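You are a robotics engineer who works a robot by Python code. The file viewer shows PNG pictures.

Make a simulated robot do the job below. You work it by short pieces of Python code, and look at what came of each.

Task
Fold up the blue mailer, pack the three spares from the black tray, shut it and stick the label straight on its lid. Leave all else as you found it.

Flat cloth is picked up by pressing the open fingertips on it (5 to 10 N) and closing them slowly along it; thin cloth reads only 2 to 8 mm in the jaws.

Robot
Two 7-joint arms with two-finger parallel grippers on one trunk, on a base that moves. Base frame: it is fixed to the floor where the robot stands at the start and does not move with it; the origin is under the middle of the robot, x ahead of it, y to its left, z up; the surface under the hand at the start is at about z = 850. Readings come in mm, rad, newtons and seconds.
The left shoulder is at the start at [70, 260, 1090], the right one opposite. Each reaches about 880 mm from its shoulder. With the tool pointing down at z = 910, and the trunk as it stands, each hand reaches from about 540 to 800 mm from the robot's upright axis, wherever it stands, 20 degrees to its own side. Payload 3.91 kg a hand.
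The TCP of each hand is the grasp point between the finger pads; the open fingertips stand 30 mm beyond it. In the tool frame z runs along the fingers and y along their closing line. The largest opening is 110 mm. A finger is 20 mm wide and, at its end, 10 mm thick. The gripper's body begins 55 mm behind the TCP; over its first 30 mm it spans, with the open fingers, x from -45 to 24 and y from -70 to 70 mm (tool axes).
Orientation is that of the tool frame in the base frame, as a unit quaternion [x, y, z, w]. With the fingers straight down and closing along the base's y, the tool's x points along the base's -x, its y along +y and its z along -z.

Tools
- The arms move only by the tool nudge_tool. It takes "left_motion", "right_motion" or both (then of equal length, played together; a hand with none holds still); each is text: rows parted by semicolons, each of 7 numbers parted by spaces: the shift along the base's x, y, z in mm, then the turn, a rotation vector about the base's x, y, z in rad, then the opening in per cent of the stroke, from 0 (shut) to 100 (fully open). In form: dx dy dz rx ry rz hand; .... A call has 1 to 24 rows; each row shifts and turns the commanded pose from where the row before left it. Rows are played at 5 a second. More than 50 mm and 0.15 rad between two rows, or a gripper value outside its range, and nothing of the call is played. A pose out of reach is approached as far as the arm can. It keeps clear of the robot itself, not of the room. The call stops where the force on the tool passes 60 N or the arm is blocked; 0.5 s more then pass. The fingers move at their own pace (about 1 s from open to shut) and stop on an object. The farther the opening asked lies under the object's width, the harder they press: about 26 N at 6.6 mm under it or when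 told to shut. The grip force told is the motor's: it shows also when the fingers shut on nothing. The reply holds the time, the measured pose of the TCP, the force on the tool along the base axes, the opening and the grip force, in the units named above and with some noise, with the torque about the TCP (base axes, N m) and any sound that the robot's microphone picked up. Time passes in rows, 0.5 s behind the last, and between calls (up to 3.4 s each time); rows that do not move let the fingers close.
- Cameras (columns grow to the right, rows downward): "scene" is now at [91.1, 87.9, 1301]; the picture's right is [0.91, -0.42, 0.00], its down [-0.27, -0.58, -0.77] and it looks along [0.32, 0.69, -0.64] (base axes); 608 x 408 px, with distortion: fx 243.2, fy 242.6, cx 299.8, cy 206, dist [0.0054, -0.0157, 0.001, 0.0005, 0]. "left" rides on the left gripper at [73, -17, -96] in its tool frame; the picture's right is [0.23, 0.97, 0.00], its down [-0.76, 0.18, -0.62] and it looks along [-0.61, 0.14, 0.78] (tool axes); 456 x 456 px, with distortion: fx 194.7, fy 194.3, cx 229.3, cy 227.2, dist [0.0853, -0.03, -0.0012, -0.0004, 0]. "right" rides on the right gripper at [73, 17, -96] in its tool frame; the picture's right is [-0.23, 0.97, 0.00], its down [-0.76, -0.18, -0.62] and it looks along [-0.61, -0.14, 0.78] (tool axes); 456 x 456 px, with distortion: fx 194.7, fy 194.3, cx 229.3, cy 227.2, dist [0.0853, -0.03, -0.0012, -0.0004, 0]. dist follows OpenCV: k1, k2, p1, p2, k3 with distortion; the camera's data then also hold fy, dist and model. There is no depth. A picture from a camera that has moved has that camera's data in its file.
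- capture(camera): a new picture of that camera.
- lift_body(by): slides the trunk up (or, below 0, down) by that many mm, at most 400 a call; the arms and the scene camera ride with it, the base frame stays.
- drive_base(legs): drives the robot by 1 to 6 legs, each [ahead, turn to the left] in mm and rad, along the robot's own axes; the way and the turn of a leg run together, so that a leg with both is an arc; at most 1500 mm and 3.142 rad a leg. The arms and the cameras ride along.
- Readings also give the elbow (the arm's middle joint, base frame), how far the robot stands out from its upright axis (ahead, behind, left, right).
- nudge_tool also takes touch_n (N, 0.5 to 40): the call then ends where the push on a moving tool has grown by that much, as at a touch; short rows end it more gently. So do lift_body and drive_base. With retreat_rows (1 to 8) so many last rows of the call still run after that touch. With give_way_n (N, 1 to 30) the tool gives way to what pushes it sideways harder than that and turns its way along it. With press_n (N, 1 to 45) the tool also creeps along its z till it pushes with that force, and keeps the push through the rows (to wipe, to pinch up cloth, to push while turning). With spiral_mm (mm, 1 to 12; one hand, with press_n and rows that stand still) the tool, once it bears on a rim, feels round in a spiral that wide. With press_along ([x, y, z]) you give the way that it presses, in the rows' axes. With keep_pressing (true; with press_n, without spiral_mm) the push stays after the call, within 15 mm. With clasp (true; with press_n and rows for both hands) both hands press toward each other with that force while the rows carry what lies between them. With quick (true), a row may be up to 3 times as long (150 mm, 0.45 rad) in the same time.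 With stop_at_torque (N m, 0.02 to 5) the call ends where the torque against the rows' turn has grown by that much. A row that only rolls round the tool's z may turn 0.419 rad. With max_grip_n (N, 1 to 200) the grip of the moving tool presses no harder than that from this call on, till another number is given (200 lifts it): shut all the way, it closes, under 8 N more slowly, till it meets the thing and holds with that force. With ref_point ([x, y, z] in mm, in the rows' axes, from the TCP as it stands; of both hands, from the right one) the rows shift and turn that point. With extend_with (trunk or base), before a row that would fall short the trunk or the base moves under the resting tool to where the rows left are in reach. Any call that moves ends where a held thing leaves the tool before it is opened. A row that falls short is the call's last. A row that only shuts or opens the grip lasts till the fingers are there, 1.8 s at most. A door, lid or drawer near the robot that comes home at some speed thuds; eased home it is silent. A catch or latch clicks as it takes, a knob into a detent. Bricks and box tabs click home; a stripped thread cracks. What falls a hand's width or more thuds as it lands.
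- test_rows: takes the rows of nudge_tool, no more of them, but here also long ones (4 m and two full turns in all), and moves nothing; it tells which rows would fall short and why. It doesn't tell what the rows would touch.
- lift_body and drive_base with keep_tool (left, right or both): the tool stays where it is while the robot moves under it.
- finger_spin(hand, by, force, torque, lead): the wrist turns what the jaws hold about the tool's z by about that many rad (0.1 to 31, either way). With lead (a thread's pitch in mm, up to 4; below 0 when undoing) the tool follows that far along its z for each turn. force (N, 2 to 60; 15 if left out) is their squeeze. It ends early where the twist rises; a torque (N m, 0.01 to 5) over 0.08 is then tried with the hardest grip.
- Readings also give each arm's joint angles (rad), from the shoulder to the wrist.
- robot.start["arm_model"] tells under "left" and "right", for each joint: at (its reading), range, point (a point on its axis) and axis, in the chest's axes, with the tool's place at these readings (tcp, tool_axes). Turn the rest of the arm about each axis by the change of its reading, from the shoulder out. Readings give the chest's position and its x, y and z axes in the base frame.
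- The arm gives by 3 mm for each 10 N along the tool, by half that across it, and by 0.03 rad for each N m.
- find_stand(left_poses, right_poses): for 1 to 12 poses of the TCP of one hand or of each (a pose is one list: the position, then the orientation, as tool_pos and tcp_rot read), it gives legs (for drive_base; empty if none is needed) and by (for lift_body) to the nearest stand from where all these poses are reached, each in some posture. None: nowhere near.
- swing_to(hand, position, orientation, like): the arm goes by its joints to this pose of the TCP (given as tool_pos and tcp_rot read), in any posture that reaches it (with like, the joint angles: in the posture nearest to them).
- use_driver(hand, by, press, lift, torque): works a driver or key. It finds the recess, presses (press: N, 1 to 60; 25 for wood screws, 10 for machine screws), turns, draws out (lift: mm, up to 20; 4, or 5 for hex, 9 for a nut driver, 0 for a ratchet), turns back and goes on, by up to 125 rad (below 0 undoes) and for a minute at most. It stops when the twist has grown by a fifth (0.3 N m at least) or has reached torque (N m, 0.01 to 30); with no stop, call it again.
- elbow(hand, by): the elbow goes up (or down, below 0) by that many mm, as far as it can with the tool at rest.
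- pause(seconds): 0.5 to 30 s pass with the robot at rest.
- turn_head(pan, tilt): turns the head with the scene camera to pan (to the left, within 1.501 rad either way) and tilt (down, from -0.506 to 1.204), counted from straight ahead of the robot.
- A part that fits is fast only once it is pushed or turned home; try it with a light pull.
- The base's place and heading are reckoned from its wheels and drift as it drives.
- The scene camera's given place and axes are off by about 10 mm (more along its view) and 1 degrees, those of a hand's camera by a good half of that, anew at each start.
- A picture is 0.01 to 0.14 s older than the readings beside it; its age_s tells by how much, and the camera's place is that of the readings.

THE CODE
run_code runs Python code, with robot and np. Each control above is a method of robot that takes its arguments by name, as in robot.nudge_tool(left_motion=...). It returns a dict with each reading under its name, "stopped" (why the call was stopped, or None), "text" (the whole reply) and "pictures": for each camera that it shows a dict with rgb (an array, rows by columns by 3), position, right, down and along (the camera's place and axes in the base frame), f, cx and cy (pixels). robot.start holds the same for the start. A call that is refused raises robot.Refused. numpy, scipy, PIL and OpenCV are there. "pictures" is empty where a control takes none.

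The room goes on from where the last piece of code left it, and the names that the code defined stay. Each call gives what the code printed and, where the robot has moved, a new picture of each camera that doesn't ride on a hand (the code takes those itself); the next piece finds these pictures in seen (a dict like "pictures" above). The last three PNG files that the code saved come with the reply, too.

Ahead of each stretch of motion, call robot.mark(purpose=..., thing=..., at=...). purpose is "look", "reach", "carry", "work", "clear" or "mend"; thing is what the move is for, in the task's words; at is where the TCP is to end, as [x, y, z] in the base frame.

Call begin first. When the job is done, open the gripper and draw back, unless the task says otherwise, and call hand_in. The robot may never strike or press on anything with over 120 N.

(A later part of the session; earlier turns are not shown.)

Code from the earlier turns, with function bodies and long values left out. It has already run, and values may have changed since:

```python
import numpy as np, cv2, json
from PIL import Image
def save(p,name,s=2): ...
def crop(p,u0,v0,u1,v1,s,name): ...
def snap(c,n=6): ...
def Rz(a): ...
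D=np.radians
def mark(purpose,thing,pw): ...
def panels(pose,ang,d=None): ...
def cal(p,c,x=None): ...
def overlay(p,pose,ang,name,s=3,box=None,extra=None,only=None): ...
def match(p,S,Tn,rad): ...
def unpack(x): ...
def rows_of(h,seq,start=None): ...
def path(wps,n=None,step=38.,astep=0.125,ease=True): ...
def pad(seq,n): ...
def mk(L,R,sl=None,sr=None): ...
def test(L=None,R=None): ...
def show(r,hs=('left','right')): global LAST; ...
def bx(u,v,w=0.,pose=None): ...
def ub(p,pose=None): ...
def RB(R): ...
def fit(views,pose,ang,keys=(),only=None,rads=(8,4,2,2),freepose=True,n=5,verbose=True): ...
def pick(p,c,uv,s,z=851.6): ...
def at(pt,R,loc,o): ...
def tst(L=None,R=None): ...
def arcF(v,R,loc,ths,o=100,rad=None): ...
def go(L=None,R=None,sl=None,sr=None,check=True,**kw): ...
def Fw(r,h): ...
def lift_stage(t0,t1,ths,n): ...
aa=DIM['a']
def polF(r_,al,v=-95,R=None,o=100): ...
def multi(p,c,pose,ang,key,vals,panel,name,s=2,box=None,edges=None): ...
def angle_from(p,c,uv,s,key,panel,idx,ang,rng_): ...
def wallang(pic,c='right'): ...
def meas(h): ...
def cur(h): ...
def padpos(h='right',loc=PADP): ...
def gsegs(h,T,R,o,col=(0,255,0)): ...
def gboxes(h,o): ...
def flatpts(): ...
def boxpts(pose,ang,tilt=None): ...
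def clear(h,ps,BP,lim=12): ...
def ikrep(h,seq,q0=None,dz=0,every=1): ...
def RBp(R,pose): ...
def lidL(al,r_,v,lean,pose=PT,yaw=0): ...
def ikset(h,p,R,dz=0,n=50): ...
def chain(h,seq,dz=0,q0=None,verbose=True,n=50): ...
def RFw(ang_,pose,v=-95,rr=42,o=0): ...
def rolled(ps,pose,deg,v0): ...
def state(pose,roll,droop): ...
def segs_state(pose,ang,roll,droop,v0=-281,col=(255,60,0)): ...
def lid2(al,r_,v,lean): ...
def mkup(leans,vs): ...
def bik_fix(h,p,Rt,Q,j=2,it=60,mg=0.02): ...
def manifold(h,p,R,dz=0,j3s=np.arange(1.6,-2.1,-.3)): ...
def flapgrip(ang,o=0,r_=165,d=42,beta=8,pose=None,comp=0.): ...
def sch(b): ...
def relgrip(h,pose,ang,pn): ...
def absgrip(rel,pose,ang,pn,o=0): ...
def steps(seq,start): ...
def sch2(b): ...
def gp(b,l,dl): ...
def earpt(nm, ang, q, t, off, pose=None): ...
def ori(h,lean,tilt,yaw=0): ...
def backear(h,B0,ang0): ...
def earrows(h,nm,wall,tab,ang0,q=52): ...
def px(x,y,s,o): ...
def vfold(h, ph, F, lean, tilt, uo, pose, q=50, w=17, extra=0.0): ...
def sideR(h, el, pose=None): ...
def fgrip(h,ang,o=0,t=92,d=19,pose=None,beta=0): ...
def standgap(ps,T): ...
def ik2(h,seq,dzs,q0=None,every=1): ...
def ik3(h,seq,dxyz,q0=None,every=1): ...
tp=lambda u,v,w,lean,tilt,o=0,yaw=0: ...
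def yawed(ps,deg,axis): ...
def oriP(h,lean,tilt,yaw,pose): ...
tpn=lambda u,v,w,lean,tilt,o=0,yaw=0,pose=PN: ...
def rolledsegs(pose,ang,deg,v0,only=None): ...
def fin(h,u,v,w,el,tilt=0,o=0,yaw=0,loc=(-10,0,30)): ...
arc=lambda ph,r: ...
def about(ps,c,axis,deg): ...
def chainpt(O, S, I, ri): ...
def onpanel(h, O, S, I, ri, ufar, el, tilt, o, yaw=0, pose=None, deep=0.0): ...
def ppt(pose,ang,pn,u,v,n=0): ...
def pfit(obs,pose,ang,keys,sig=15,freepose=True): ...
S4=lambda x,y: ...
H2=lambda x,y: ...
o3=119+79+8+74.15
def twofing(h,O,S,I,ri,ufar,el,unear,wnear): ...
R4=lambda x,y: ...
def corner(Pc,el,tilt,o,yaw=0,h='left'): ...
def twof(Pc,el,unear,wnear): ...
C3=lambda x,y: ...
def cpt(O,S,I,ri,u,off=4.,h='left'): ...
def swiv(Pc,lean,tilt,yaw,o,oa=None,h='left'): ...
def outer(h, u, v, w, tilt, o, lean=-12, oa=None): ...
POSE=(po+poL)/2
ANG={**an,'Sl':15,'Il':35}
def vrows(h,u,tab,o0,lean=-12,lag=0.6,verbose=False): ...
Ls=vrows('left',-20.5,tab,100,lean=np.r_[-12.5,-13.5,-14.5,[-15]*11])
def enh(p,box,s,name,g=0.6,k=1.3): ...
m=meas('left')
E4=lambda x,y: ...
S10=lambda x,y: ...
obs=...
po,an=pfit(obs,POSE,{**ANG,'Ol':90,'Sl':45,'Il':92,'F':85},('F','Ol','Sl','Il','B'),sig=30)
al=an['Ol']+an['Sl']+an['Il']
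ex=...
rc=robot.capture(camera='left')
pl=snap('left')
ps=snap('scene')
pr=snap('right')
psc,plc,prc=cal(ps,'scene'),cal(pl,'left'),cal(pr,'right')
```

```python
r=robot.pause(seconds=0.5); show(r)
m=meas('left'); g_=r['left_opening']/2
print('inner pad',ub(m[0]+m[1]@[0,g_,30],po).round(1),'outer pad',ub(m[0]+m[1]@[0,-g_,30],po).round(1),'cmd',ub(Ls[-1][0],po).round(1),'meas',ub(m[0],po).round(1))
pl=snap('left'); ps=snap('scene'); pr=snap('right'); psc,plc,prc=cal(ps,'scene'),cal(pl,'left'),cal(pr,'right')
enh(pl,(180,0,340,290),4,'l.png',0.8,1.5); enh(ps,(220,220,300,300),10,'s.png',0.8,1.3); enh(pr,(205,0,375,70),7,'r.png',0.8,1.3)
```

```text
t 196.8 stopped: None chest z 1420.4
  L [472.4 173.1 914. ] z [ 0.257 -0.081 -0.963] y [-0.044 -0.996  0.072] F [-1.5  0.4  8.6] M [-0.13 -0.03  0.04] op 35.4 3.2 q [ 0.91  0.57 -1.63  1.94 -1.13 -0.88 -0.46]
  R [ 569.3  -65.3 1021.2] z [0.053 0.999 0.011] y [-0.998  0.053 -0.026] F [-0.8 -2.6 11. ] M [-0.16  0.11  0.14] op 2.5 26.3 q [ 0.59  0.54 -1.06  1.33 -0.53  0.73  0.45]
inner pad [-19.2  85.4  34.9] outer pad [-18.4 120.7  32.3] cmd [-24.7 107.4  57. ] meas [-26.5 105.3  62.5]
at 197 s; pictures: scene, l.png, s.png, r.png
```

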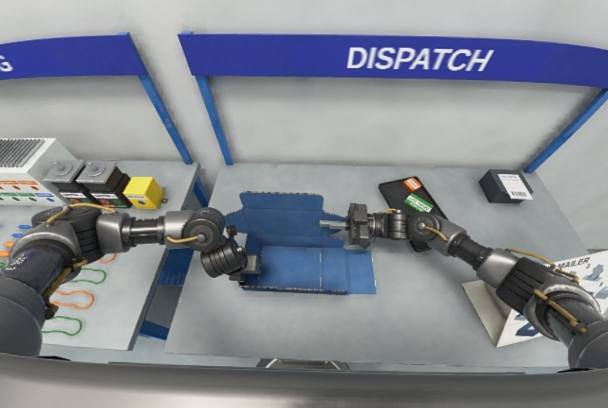

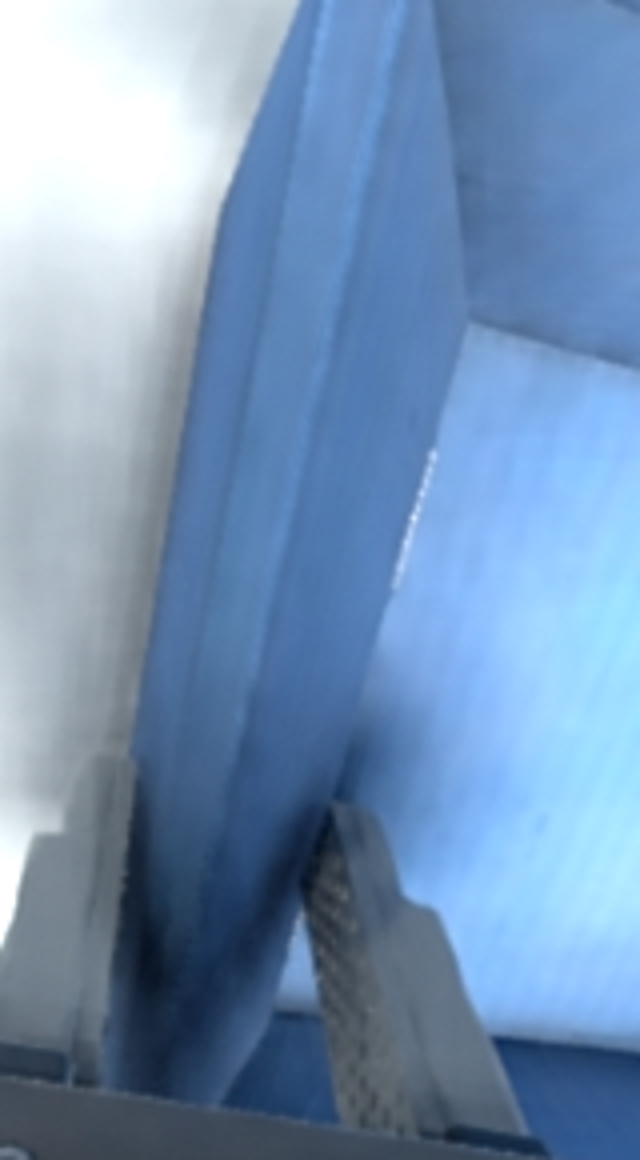

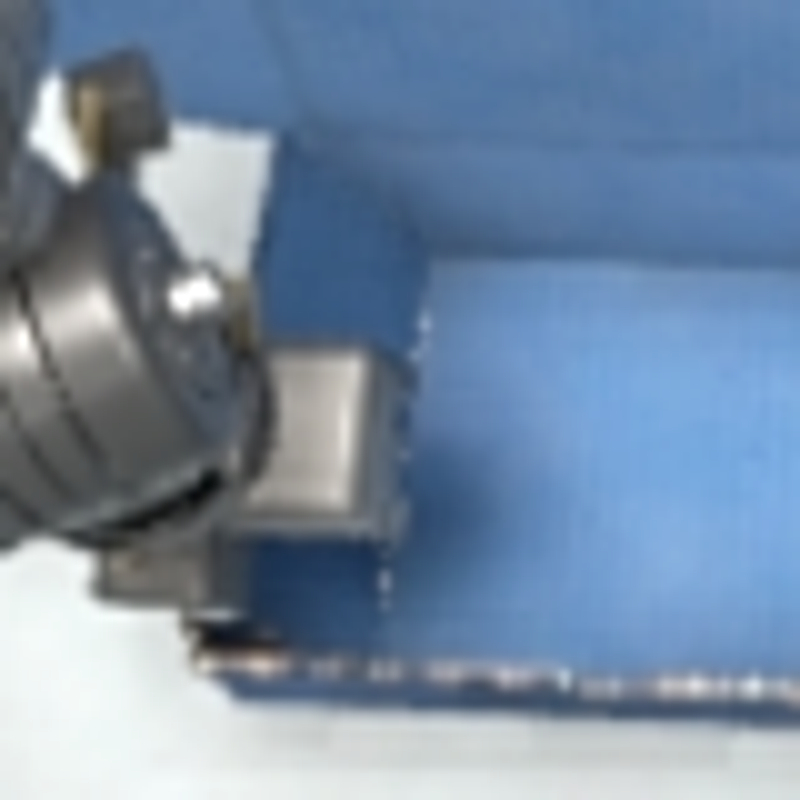

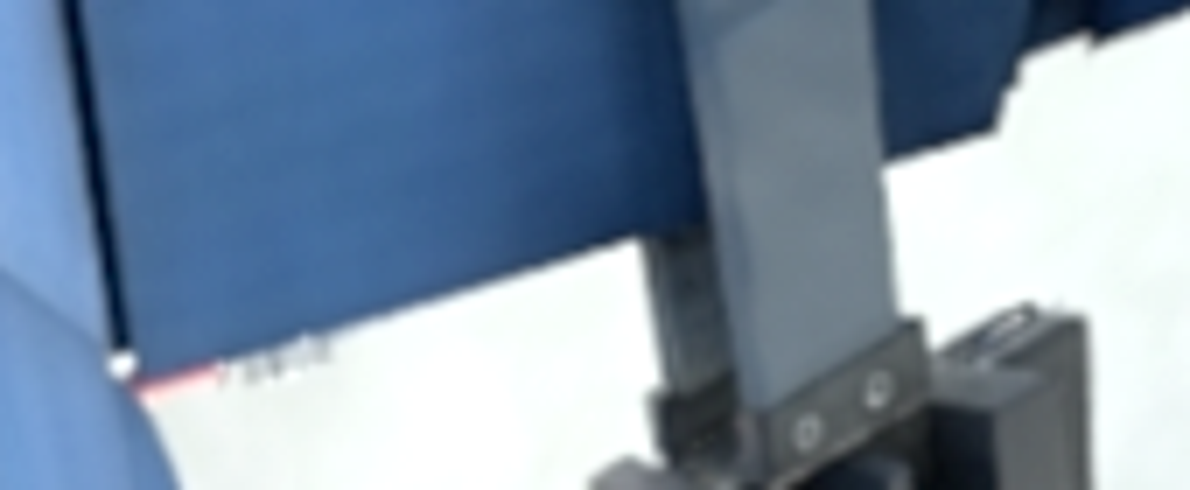

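```python
POSE=po; ANG={**an,'Ol':90,'Sl':70,'Il':80}; eu=RB(np.eye(3))[:,0]; ev=RB(np.eye(3))[:,1]
print(ub(Ls[-1][0]+Ls[-1][1]@[0,-17.2,30]).round(1))
last=Ls[-1]
gaps=[30,25.5,21,17,13.5,10,4,4,4]; prev=34.4; Ls=[]
for g_,t,w in zip(gaps,(3.5,3,2.2,1.5,.8,0,0,0,0),(28,27.5,27,26.5,26,25.5,25,25,25)):
    ga=max(10.8,.4*g_+.6*prev); prev=g_
    Ls.append(outer('left',-16.5,121,w,t,g_/1.1,-15,ga/1.1))
print(steps(Ls,last))
mark('work','left inner wall of the mailer (press it home)',Ls[-1][0])
r=go(L=Ls,sl=last)
pl=snap('left'); ps=snap('scene'); pr=snap('right'); psc,plc,prc=cal(ps,'scene'),cal(pl,'left'),cal(pr,'right')
enh(pl,(180,0,340,290),4,'l.png',0.8,1.5); enh(ps,(220,220,300,300),10,'s.png',0.8,1.3); enh(pr,(205,0,375,70),7,'r.png',0.8,1.3)
```

```text
[-16.5 122.3  26.9]
(np.float64(2.0931178762034373), 0.028986360297365343)
t 199.0 stopped: None chest z 1420.1
  L [473.4 182.4 909.1] z [ 0.264 -0.01  -0.965] y [-0.021 -1.     0.005] F [-0.1  3.1  7.7] M [-0.16 -0.07 -0.07] op 11.1 16.4 q [ 0.92  0.53 -1.65  1.91 -1.24 -0.91 -0.35]
  R [ 569.7  -65.2 1021.2] z [0.053 0.999 0.012] y [-0.998  0.053 -0.028] F [-0.6 -3.2 11.7] M [-0.1   0.1   0.08] op 2.5 26.6 q [ 0.59  0.54 -1.06  1.33 -0.53  0.73  0.45]
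  >> left joints allow a turn about the tool's z of: [2.967, -3.491]
at 199 s; pictures: scene, l.png, s.png, r.png
```

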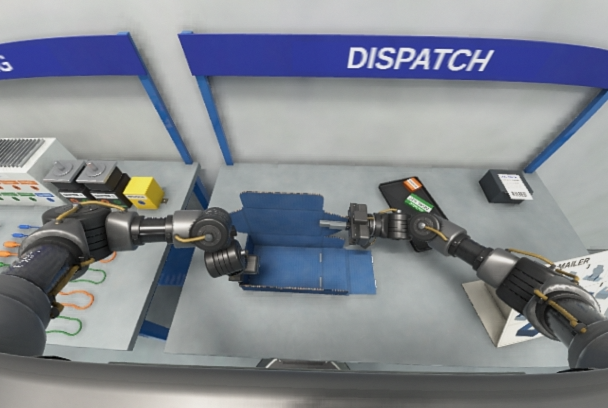

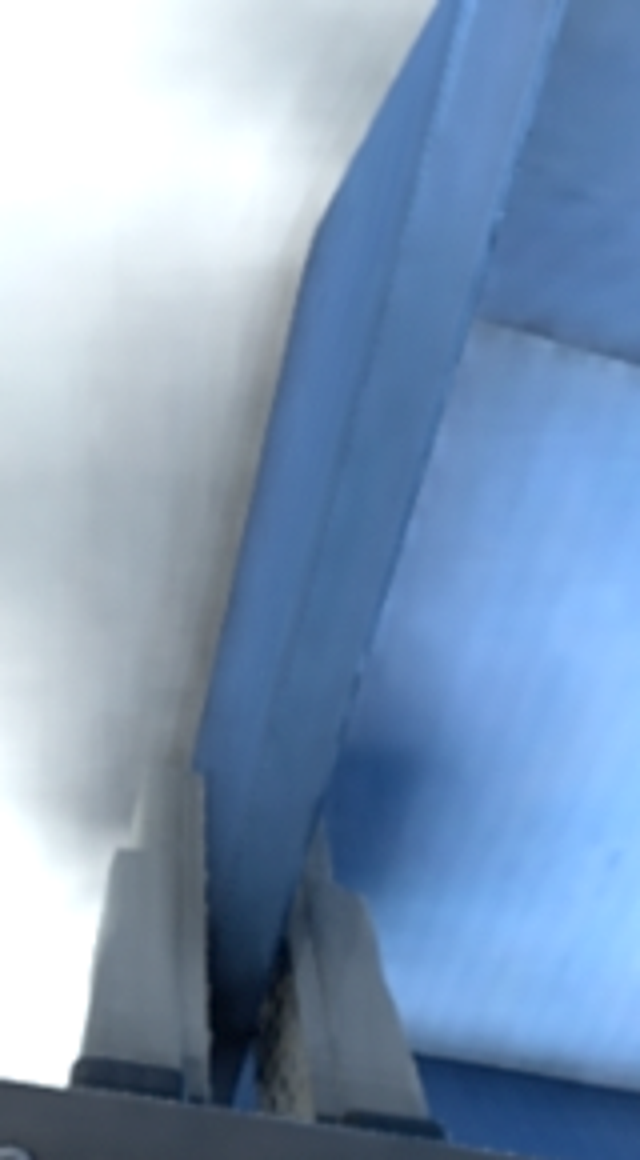

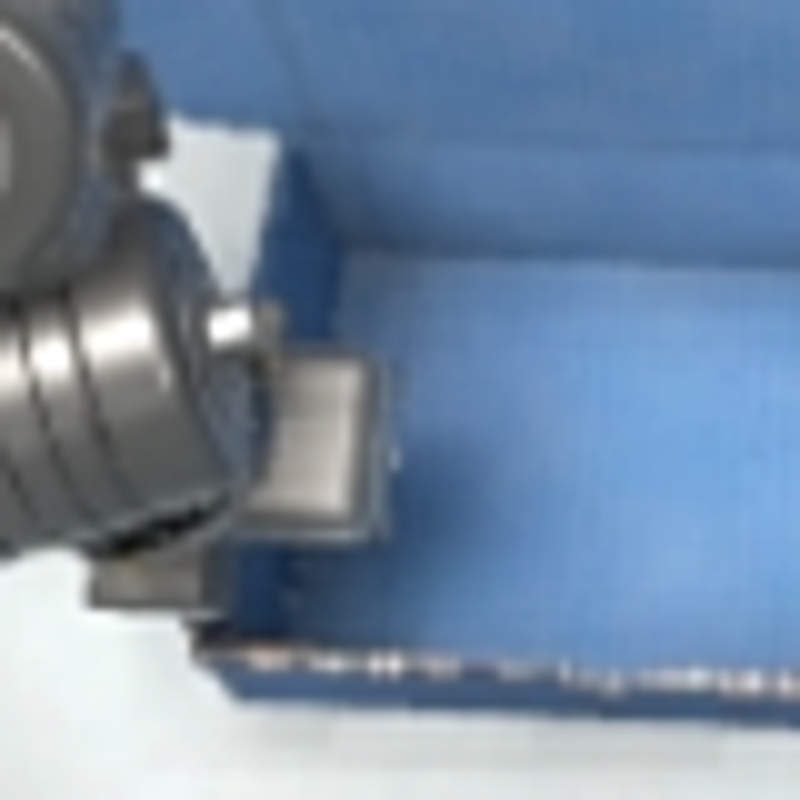

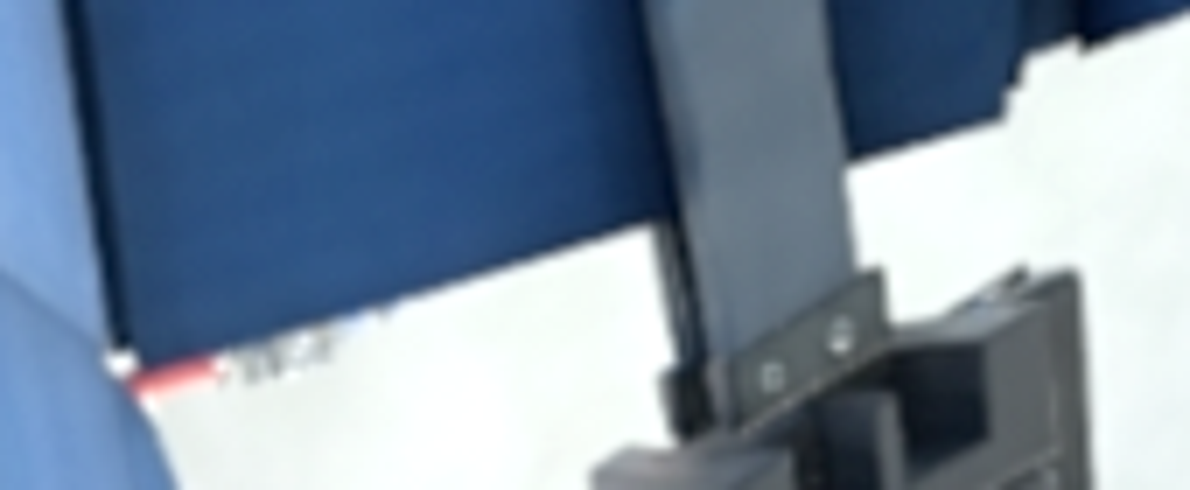

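```python
last=Ls[-1]; top=bx(-25,115.5,78)
Ls=[]
for t,dz in ((-.8,0),(-1.6,0),(-2.4,0),(-2.4,1.5),(-2.4,3),(-2.4,4.5),(-2.4,6),(-2.4,6)):
    p=about(last,top,-eu,t); Ls.append((p[0]-np.r_[0,0,dz],p[1],0))
print(ub(Ls[-1][0]+30*Ls[-1][1][:,2]).round(1))
r=go(L=Ls,sl=last)
pl=snap('left'); ps=snap('scene'); pr=snap('right'); psc,plc,prc=cal(ps,'scene'),cal(pl,'left'),cal(pr,'right')
enh(pl,(180,0,340,290),4,'l.png',0.8,1.5); enh(ps,(220,220,300,300),10,'s.png',0.8,1.3); enh(pr,(205,0,375,70),7,'r.png',0.8,1.3)
```

```text
[-16.5 117.8  19.1]
t 200.8 stopped: None chest z 1421.8
  L [471.3 183.3 908.1] z [ 0.265  0.009 -0.964] y [-0.024 -1.    -0.016] F [-1.   6.6 18.3] M [-0.86  0.14 -0.08] op 8.7 26.0 q [ 0.97  0.51 -1.74  1.9  -1.21 -0.9  -0.31]
  R [ 569.3  -65.1 1021.2] z [0.053 0.999 0.012] y [-0.998  0.053 -0.03 ] F [ 0.6 -1.9 10.3] M [-0.13 -0.01  0.07] op 2.5 25.9 q [ 0.59  0.54 -1.06  1.32 -0.53  0.74  0.45]
  >> left joints allow a turn about the tool's z of: [2.967, -3.316]
at 201 s; pictures: scene, l.png, s.png, r.png
```

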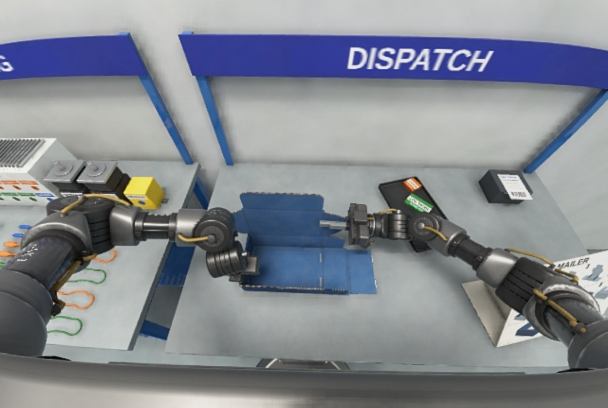

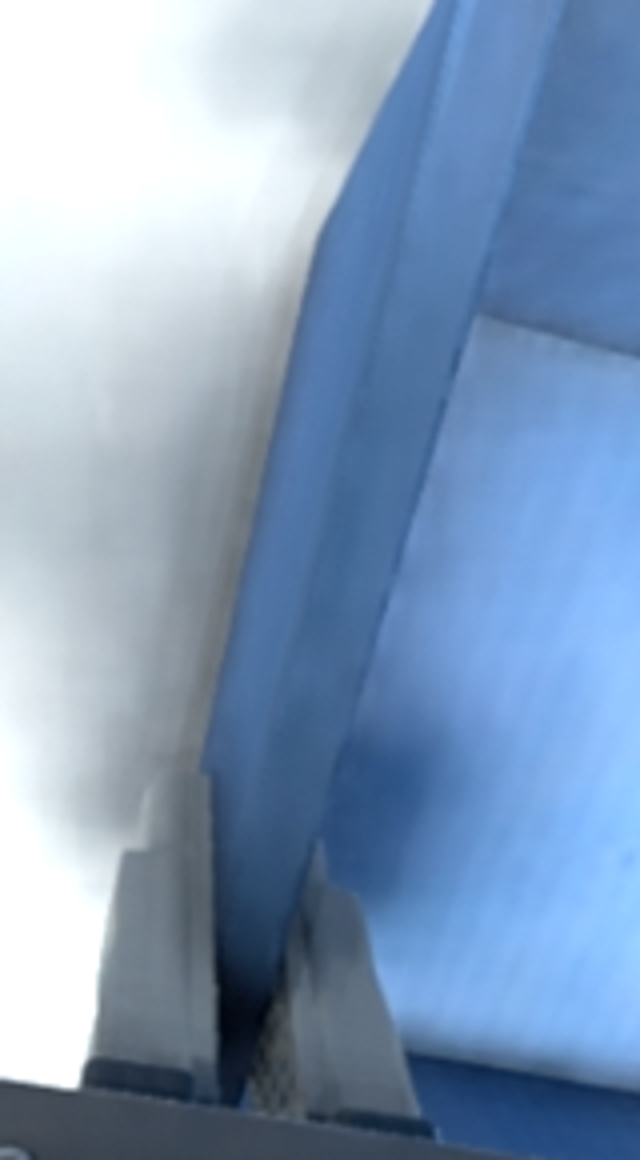

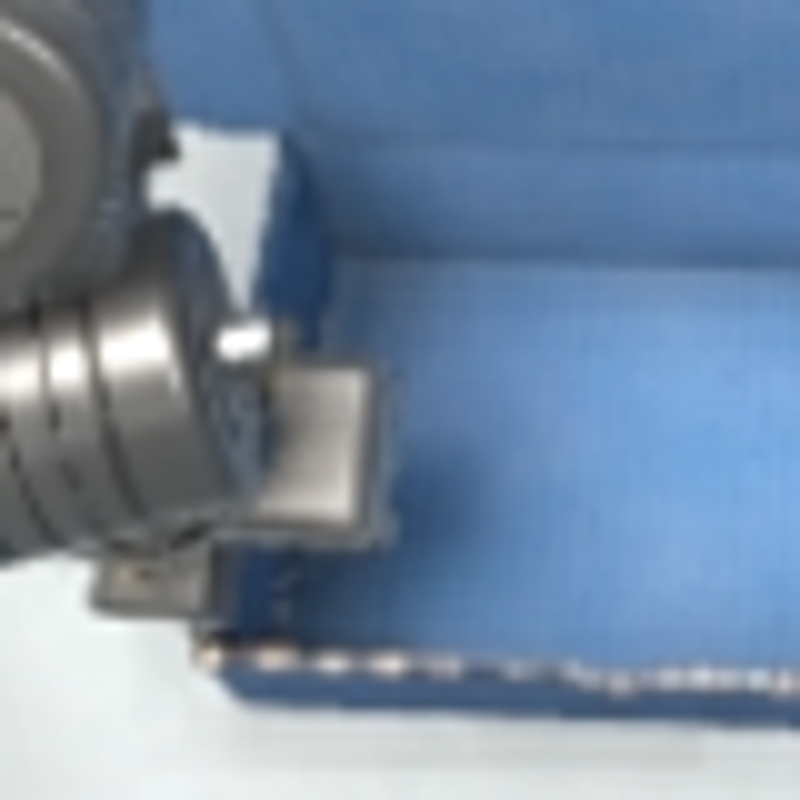

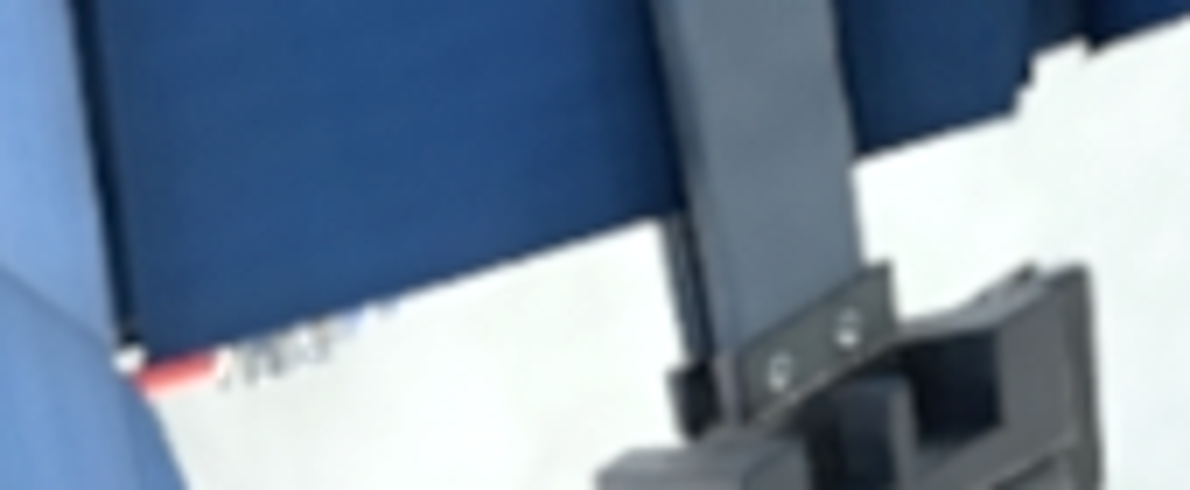

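```python
print(LAST['text']); print([k for k in LAST.keys()])
big=snap('scene',16); bc=cal(big,'scene')
enh(big,(235,235,275,292),16,'s.png',0.9,1.4)
A9={**ANG,'Ol':90,'Sl':90,'Il':90,'F':87}
ex=[]
for s_ in(1,-1):
  for u0,u1 in((25,54),(-25,-54)):
    c4=[bx(u0,s_*110,1.4),bx(u1,s_*110,1.4),bx(u1,s_*115,1.4),bx(u0,s_*115,1.4)]; ex+=[(c4[i],c4[(i+1)%4],(0,255,0)) for i in range(4)]
overlay(bc,POSE,A9,'s2.png',8,box=(235,232,335,295),extra=ex,only=['Il','F','base'])
save(pr,'r.png')
```

```text
time_s: 200.8
left_tool_pos: [261.6, 747.2, 908.1]
left_tcp_rot: [0.98, 0.148, 0.131, -0.028]
left_contact_force: [-3.0, 5.9, 18.3]
left_moment: [-0.86, -0.14, -0.08]
left_opening: 8.7
left_finger_force: 26.0
left_joint angles: [0.974, 0.508, -1.735, 1.904, -1.211, -0.899, -0.307]
left_elbow: [148.2, 957.7, 1223.3]
right_tool_pos: [434.0, 543.3, 1021.2]
right_tcp_rot: [0.566, -0.416, -0.56, -0.438]
right_contact_force: [1.2, -1.6, 10.3]
right_moment: [-0.12, -0.05, 0.07]
right_opening: 2.5
right_finger_force: 25.9
right_joint angles: [0.586, 0.541, -1.061, 1.323, -0.532, 0.737, 0.447]
right_elbow: [345.0, 127.5, 1147.7]
left joints allow a turn about the tool's z of: [2.967, -3.316]
trunk travel left (down, up): [-930.0, 10.0]
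robot x, y, heading: [-48.3, 449.9, 0.325]
stands out: [543.0, 284.0, 484.0, 515.0]
chest position: [-52.8, 447.4, 1421.8]
chest axes: [[0.9467, 0.3221, 0.0022], [-0.3221, 0.9467, -0.0002], [-0.0021, -0.0005, 1.0]]
head pan, tilt: [0.051, 0.951]
['stopped', 'text', 'time_s', 'left_tool_pos', 'left_tcp_rot', 'left_contact_force', 'left_moment', 'left_opening', 'left_finger_force', 'left_joint angles', 'left_elbow', 'right_tool_pos', 'right_tcp_rot', 'right_contact_force', 'right_moment', 'right_opening', 'right_finger_force', 'right_joint angles', 'right_elbow', "left joints allow a turn about the tool's z of", 'trunk travel left (down, up)', 'robot x, y, heading', 'stands out', 'chest position', 'chest axes', 'head pan, tilt', 'pictures']
at 201 s; pictures: s.png, s2.png, r.png
```

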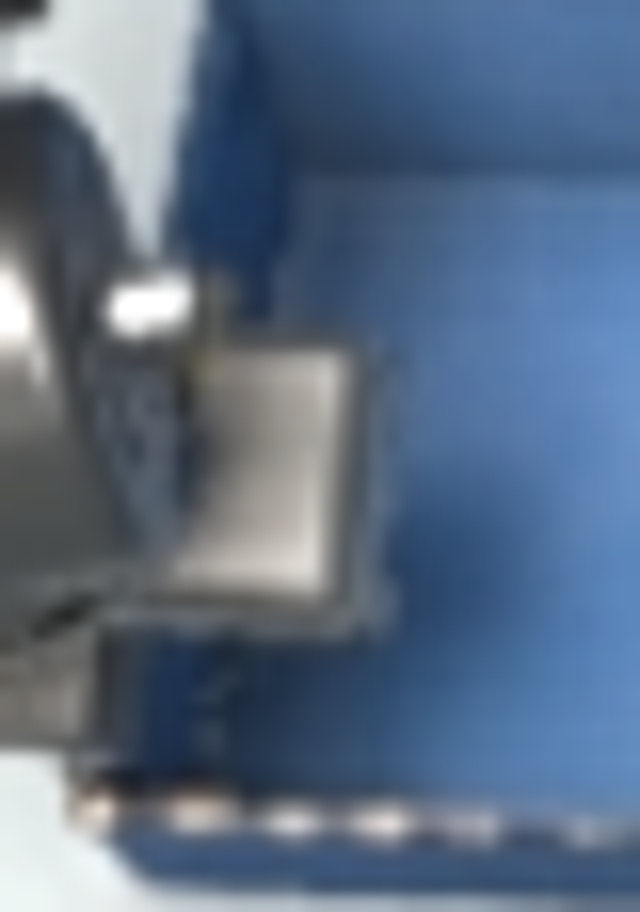

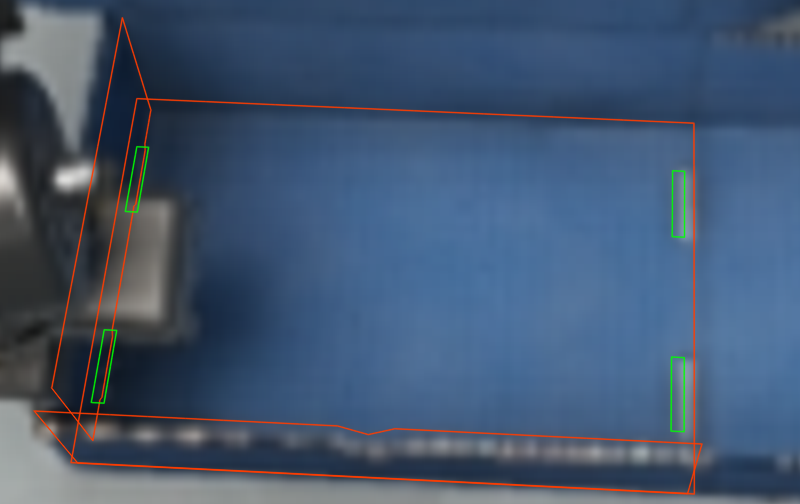

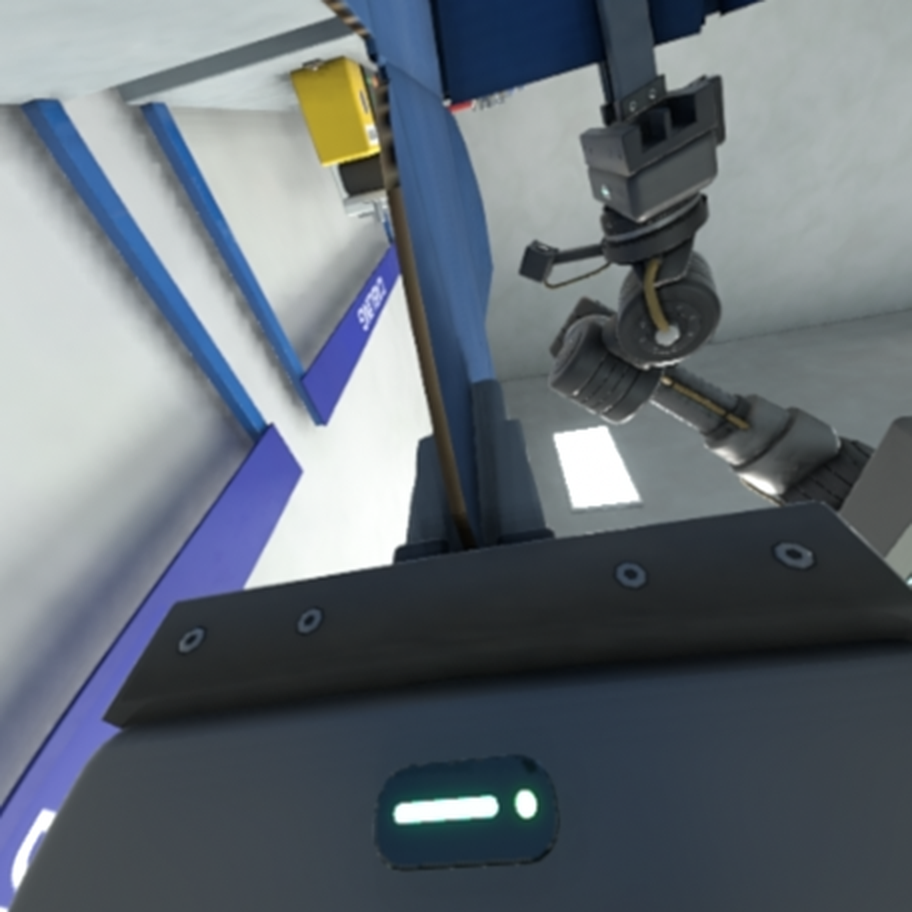

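```python
last=Ls[-1]
p=(last[0]+ev*1.0,last[1],0)
r=go(L=[p]*7,sl=last,check=False,press_n=35,press_along=[0,0,-1])
m=meas('left'); print(ub(m[0]+30*m[1][:,2]).round(1))
pl=snap('left'); ps=snap('scene'); pr=snap('right')
enh(ps,(235,235,275,292),16,'s.png',0.9,1.4); enh(pr,(205,0,375,70),7,'r.png',0.8,1.3)
```

```text
t 202.4 stopped: None chest z 1420.5
  L [471.3 183.3 907.9] z [ 0.265  0.009 -0.964] y [-0.024 -1.    -0.016] F [-2.1  6.  35.9] M [-0.89  0.24 -0.04] op 8.7 25.8 q [ 0.97  0.51 -1.73  1.9  -1.2  -0.9  -0.32]
  R [ 568.   -65.1 1019.7] z [0.056 0.998 0.012] y [-0.998  0.056 -0.035] F [ 0.9 -1.  10.1] M [-0.13 -0.09  0.07] op 2.5 26.1 q [ 0.59  0.54 -1.06  1.32 -0.53  0.74  0.44]
  >> left joints allow a turn about the tool's z of: [2.967, -3.491]
[-19.9 115.9  27.5]
at 202 s; pictures: scene, s.png, r.png
```

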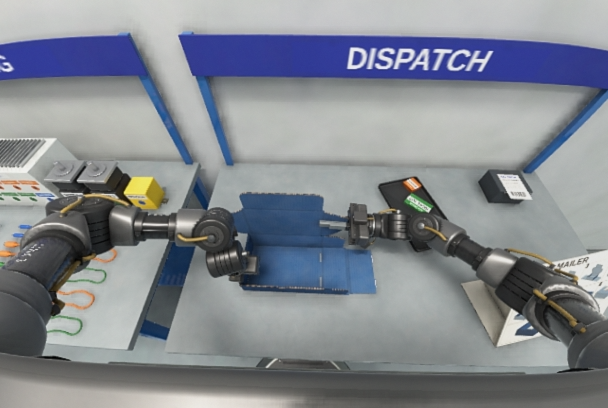

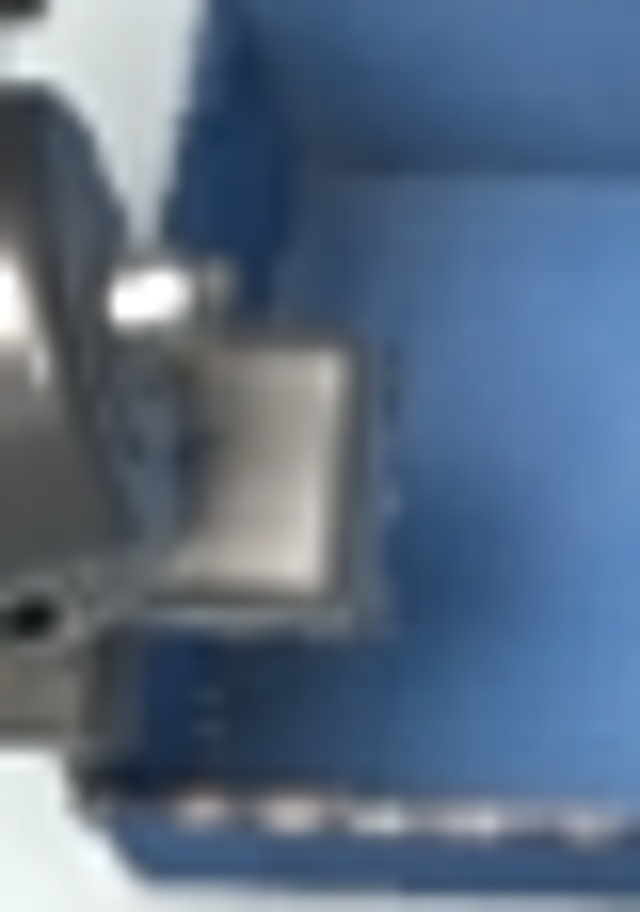

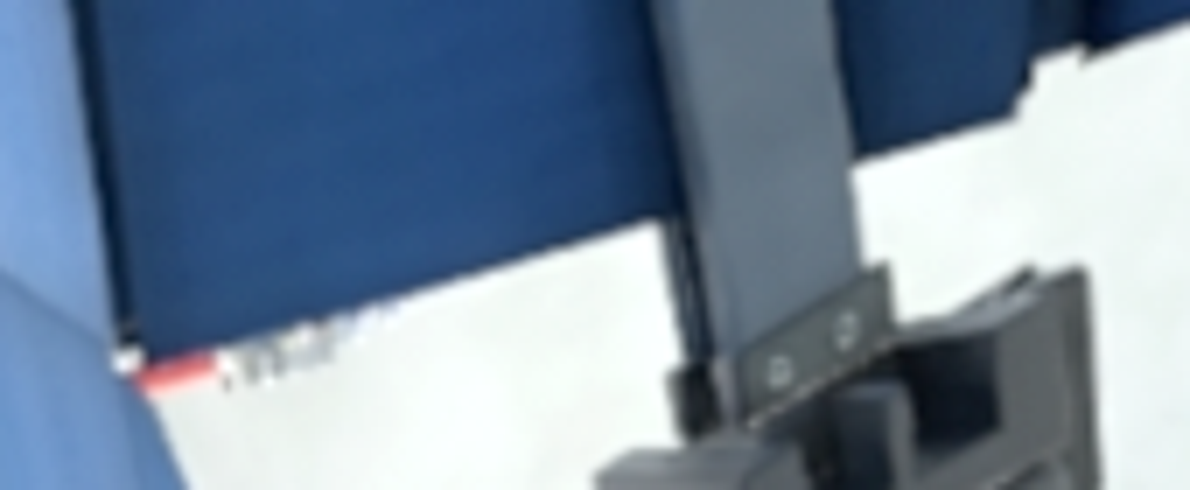

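```python
c=cur('left')
r=go(L=[(c[0],c[1],0)]*8,sl=c,check=False,press_n=28,press_along=[0,0,-1],max_grip_n=9)
m=meas('left'); print(ub(m[0]+30*m[1][:,2]).round(1))
pl=snap('left'); ps=snap('scene'); pr=snap('right')
enh(ps,(235,235,275,292),16,'s.png',0.9,1.4); enh(pr,(205,0,375,70),7,'r.png',0.8,1.3)
```

```text
t 204.4 stopped: None chest z 1421.4
  L [473.6 182.9 886.1] z [ 0.262  0.01  -0.965] y [-0.024 -1.    -0.017] F [ 0.5  2.5 15.7] M [-0.64  0.16 -0.1 ] op 10.3 8.0 q [ 0.94  0.51 -1.75  1.84 -1.1  -0.91 -0.42]
  R [ 568.3  -66.7 1020.6] z [0.051 0.999 0.013] y [-0.998  0.051 -0.026] F [-1.1 -1.  11. ] M [-0.1   0.02  0.08] op 2.5 25.8 q [ 0.59  0.54 -1.06  1.32 -0.53  0.74  0.45]
  >> left joints allow a turn about the tool's z of: [2.967, -3.665]
[-17.7 115.5   5.6]
at 204 s; pictures: scene, s.png, r.png
```

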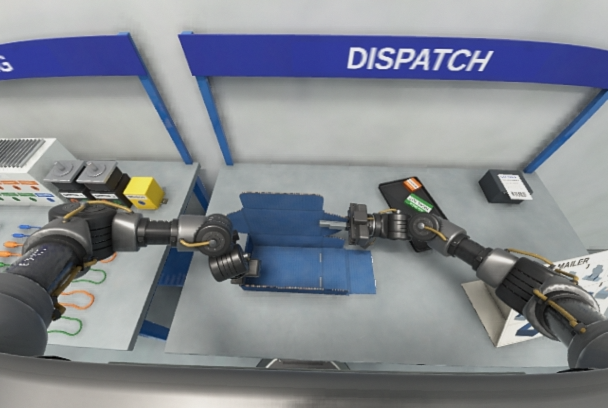

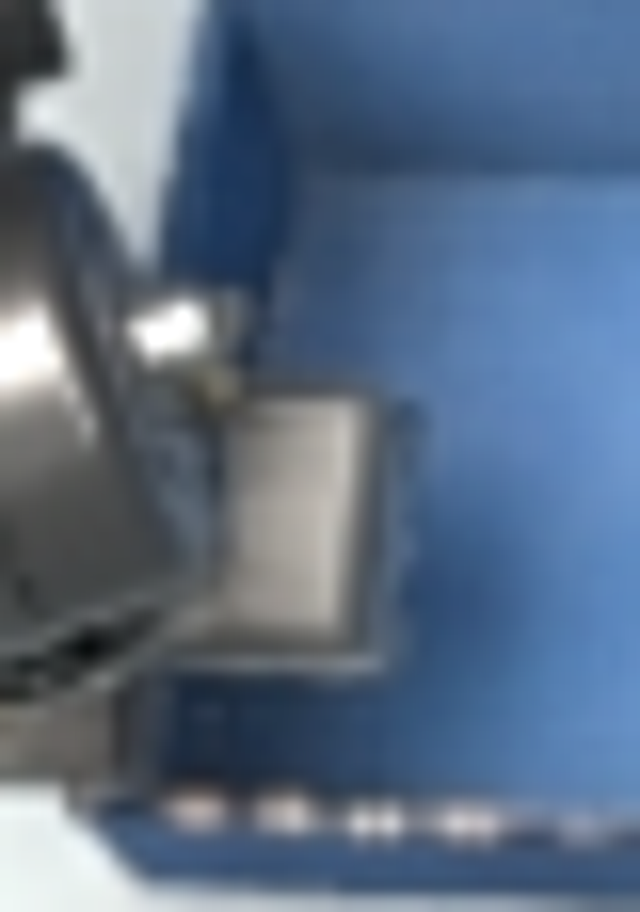

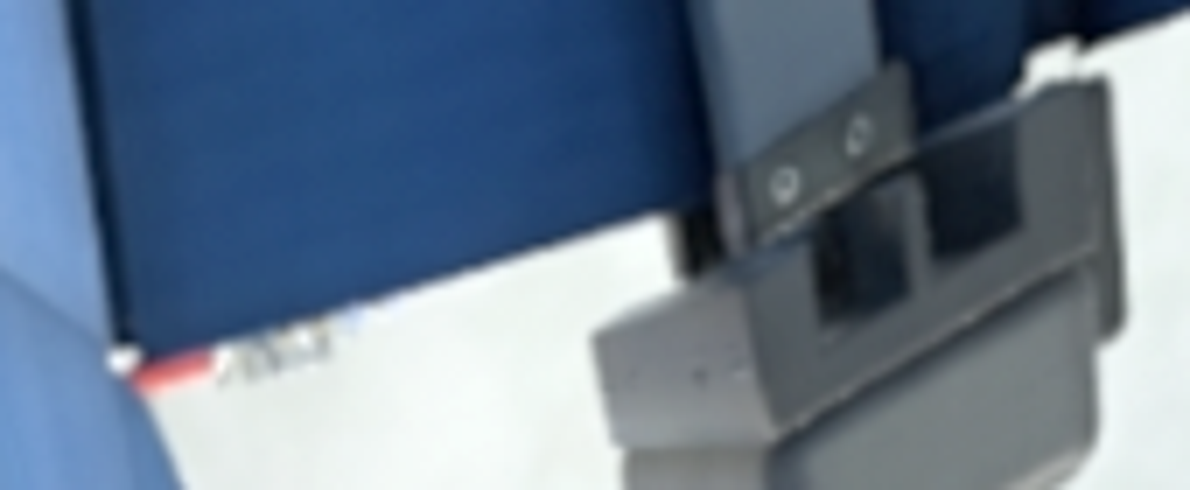

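```python
c=cur('left')
r=go(L=[(c[0],c[1],0)]*4,sl=c,check=False,press_n=30,press_along=[0,0,-1])
m=meas('left'); print(ub(m[0]+30*m[1][:,2]).round(1))
pr=snap('right'); enh(pr,(205,0,375,70),7,'r.png',0.8,1.3)
pl=snap('left'); save(pl,'l.png')
```

```text
t 205.4 stopped: None chest z 1421.2
  L [473.3 185.  884.7] z [ 0.252  0.014 -0.968] y [-0.02 -1.   -0.02] F [ 0.1  2.9 30.3] M [-0.56  0.37 -0.02] op 10.2 7.8 q [ 0.94  0.51 -1.74  1.83 -1.1  -0.9  -0.43]
  R [ 568.7  -65.3 1020.6] z [0.055 0.998 0.014] y [-0.998  0.055 -0.032] F [1.3 0.1 9.4] M [-0.11 -0.05  0.12] op 2.5 26.3 q [ 0.59  0.54 -1.06  1.32 -0.53  0.74  0.44]
  >> left joints allow a turn about the tool's z of: [2.967, -6.283]
[-18.4 117.8   4.2]
at 205 s; pictures: scene, r.png, l.png
```

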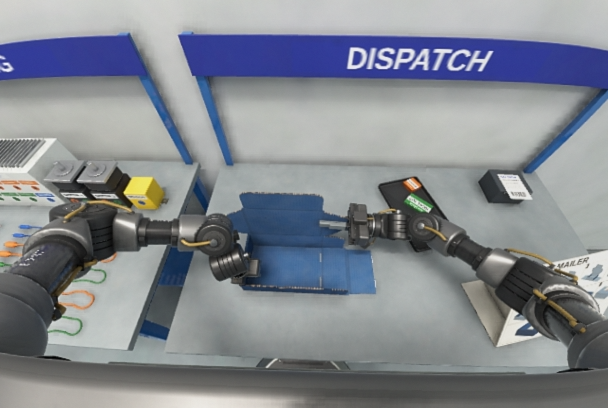

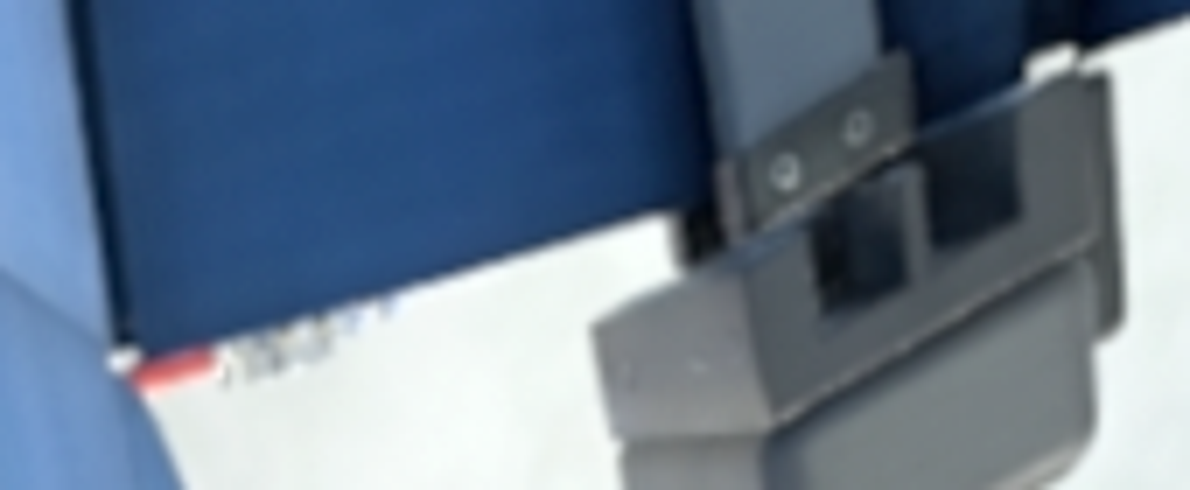

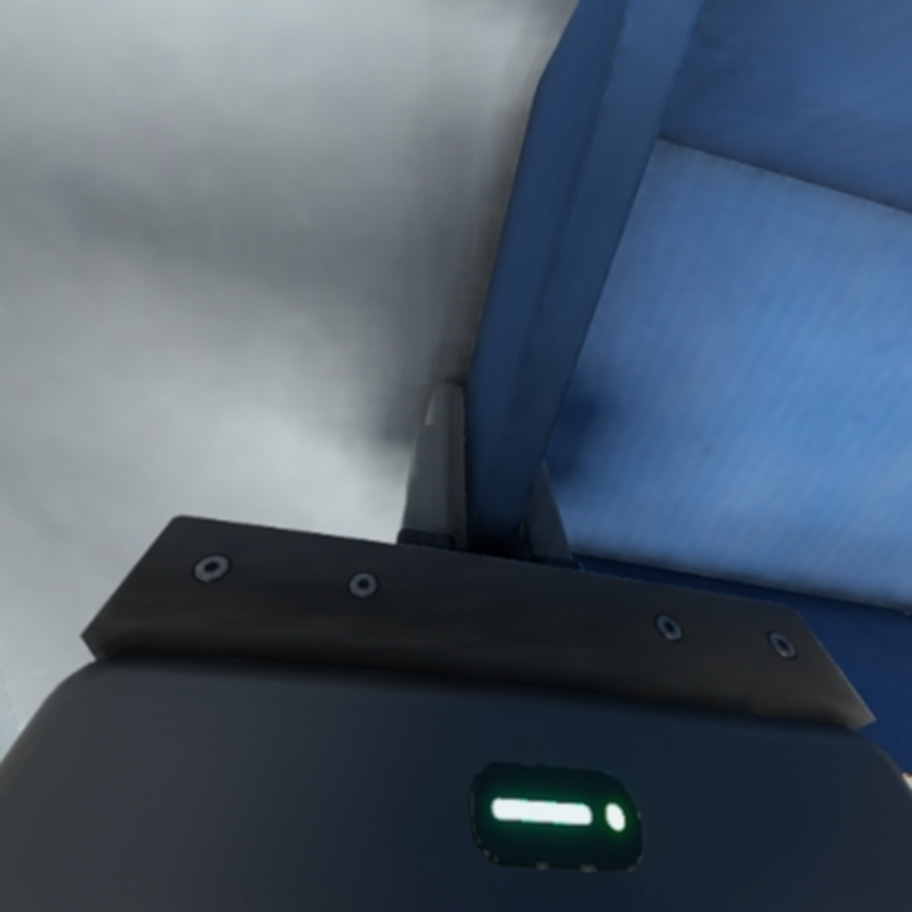

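```python
c=cur('left')
r=go(L=[(c[0],c[1],0)]*5,sl=c,check=False,press_n=30,press_along=[0,0,-1],max_grip_n=200)
m=meas('left'); print(ub(m[0]+30*m[1][:,2]).round(1))
pr=snap('right'); enh(pr,(205,0,375,70),7,'r.png',0.8,1.3)
ps=snap('scene',16); enh(ps,(235,235,275,292),16,'s.png',0.9,1.6)
```

```text
t 206.7 stopped: None chest z 1421.1
  L [473.3 185.  884.6] z [ 0.253  0.006 -0.967] y [-0.017 -1.    -0.011] F [-0.2  4.7 30.3] M [-0.84  0.66  0.05] op 8.8 26.1 q [ 0.93  0.52 -1.74  1.83 -1.09 -0.89 -0.44]
  R [ 568.7  -65.3 1020.5] z [0.058 0.998 0.013] y [-0.998  0.058 -0.031] F [ 1.6 -1.2 10.2] M [-0.05 -0.05  0.05] op 2.5 26.0 q [ 0.59  0.54 -1.06  1.32 -0.53  0.74  0.44]
  >> left joints allow a turn about the tool's z of: [2.967, -6.283]
[-18.4 117.5   4.1]
at 207 s; pictures: scene, r.png, s.png
```

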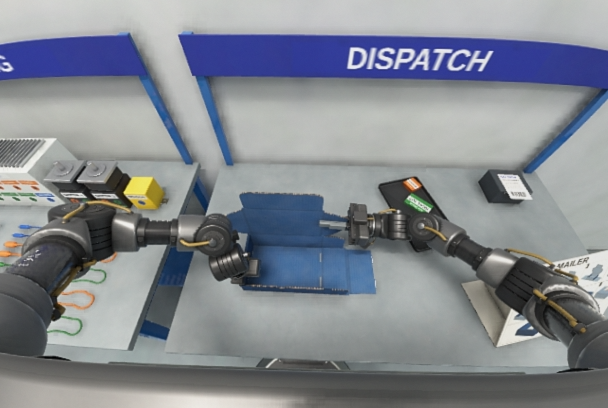

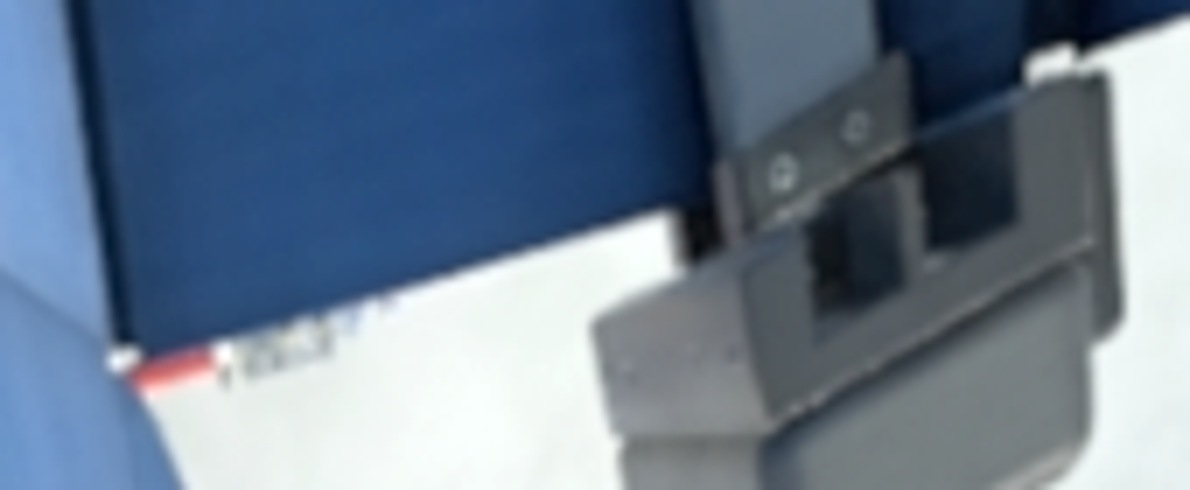

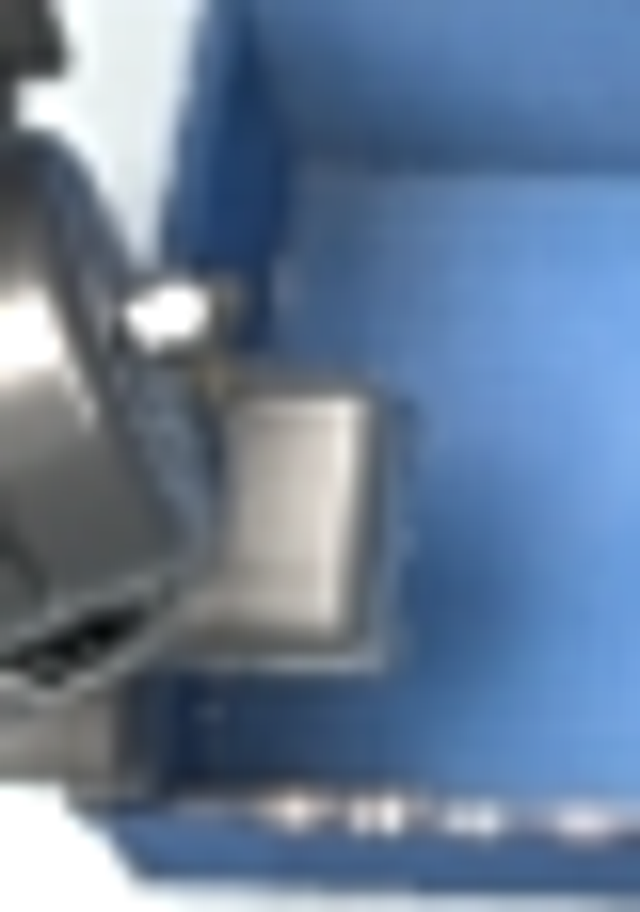

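```python
c=cur('left'); m=meas('left')
R0=Rz(D(-90))@ori('left',-15,0); T0=m[0]+np.r_[0,0,3]
Ls=[(c[0]*.5+T0*.5,c[1],0),(T0,R0,0),(T0,R0,14),(T0,R0,22),(T0,R0,22),(T0,R0,22)]
print(steps(Ls,c))
r=go(L=Ls,sl=c,check=False)
pl=snap('left'); pr=snap('right'); ps=snap('scene',12)
save(pl,'l.png'); enh(pr,(205,0,375,70),7,'r.png',0.8,1.3); enh(ps,(235,235,275,292),16,'s.png',0.9,1.6)
```

```text
(np.float64(5.938461929733429), 0.03905752529359321)
t 208.3 stopped: None chest z 1421.2
  L [472.2 184.9 886.4] z [ 0.243 -0.003 -0.97 ] y [-0.024 -1.    -0.003] F [ 2.  -1.5  2.2] M [0.02 0.11 0.  ] op 24.3 0.4 q [ 0.94  0.52 -1.74  1.84 -1.09 -0.88 -0.44]
  R [ 569.9  -64.8 1022.4] z [0.052 0.999 0.012] y [-0.998  0.052 -0.023] F [-0.9 -1.2 11.4] M [-0.09  0.08  0.11] op 2.5 26.2 q [ 0.59  0.54 -1.06  1.33 -0.53  0.74  0.45]
  >> left joints allow a turn about the tool's z of: [2.967, -3.665]
at 208 s; pictures: scene, l.png, r.png, s.png
```

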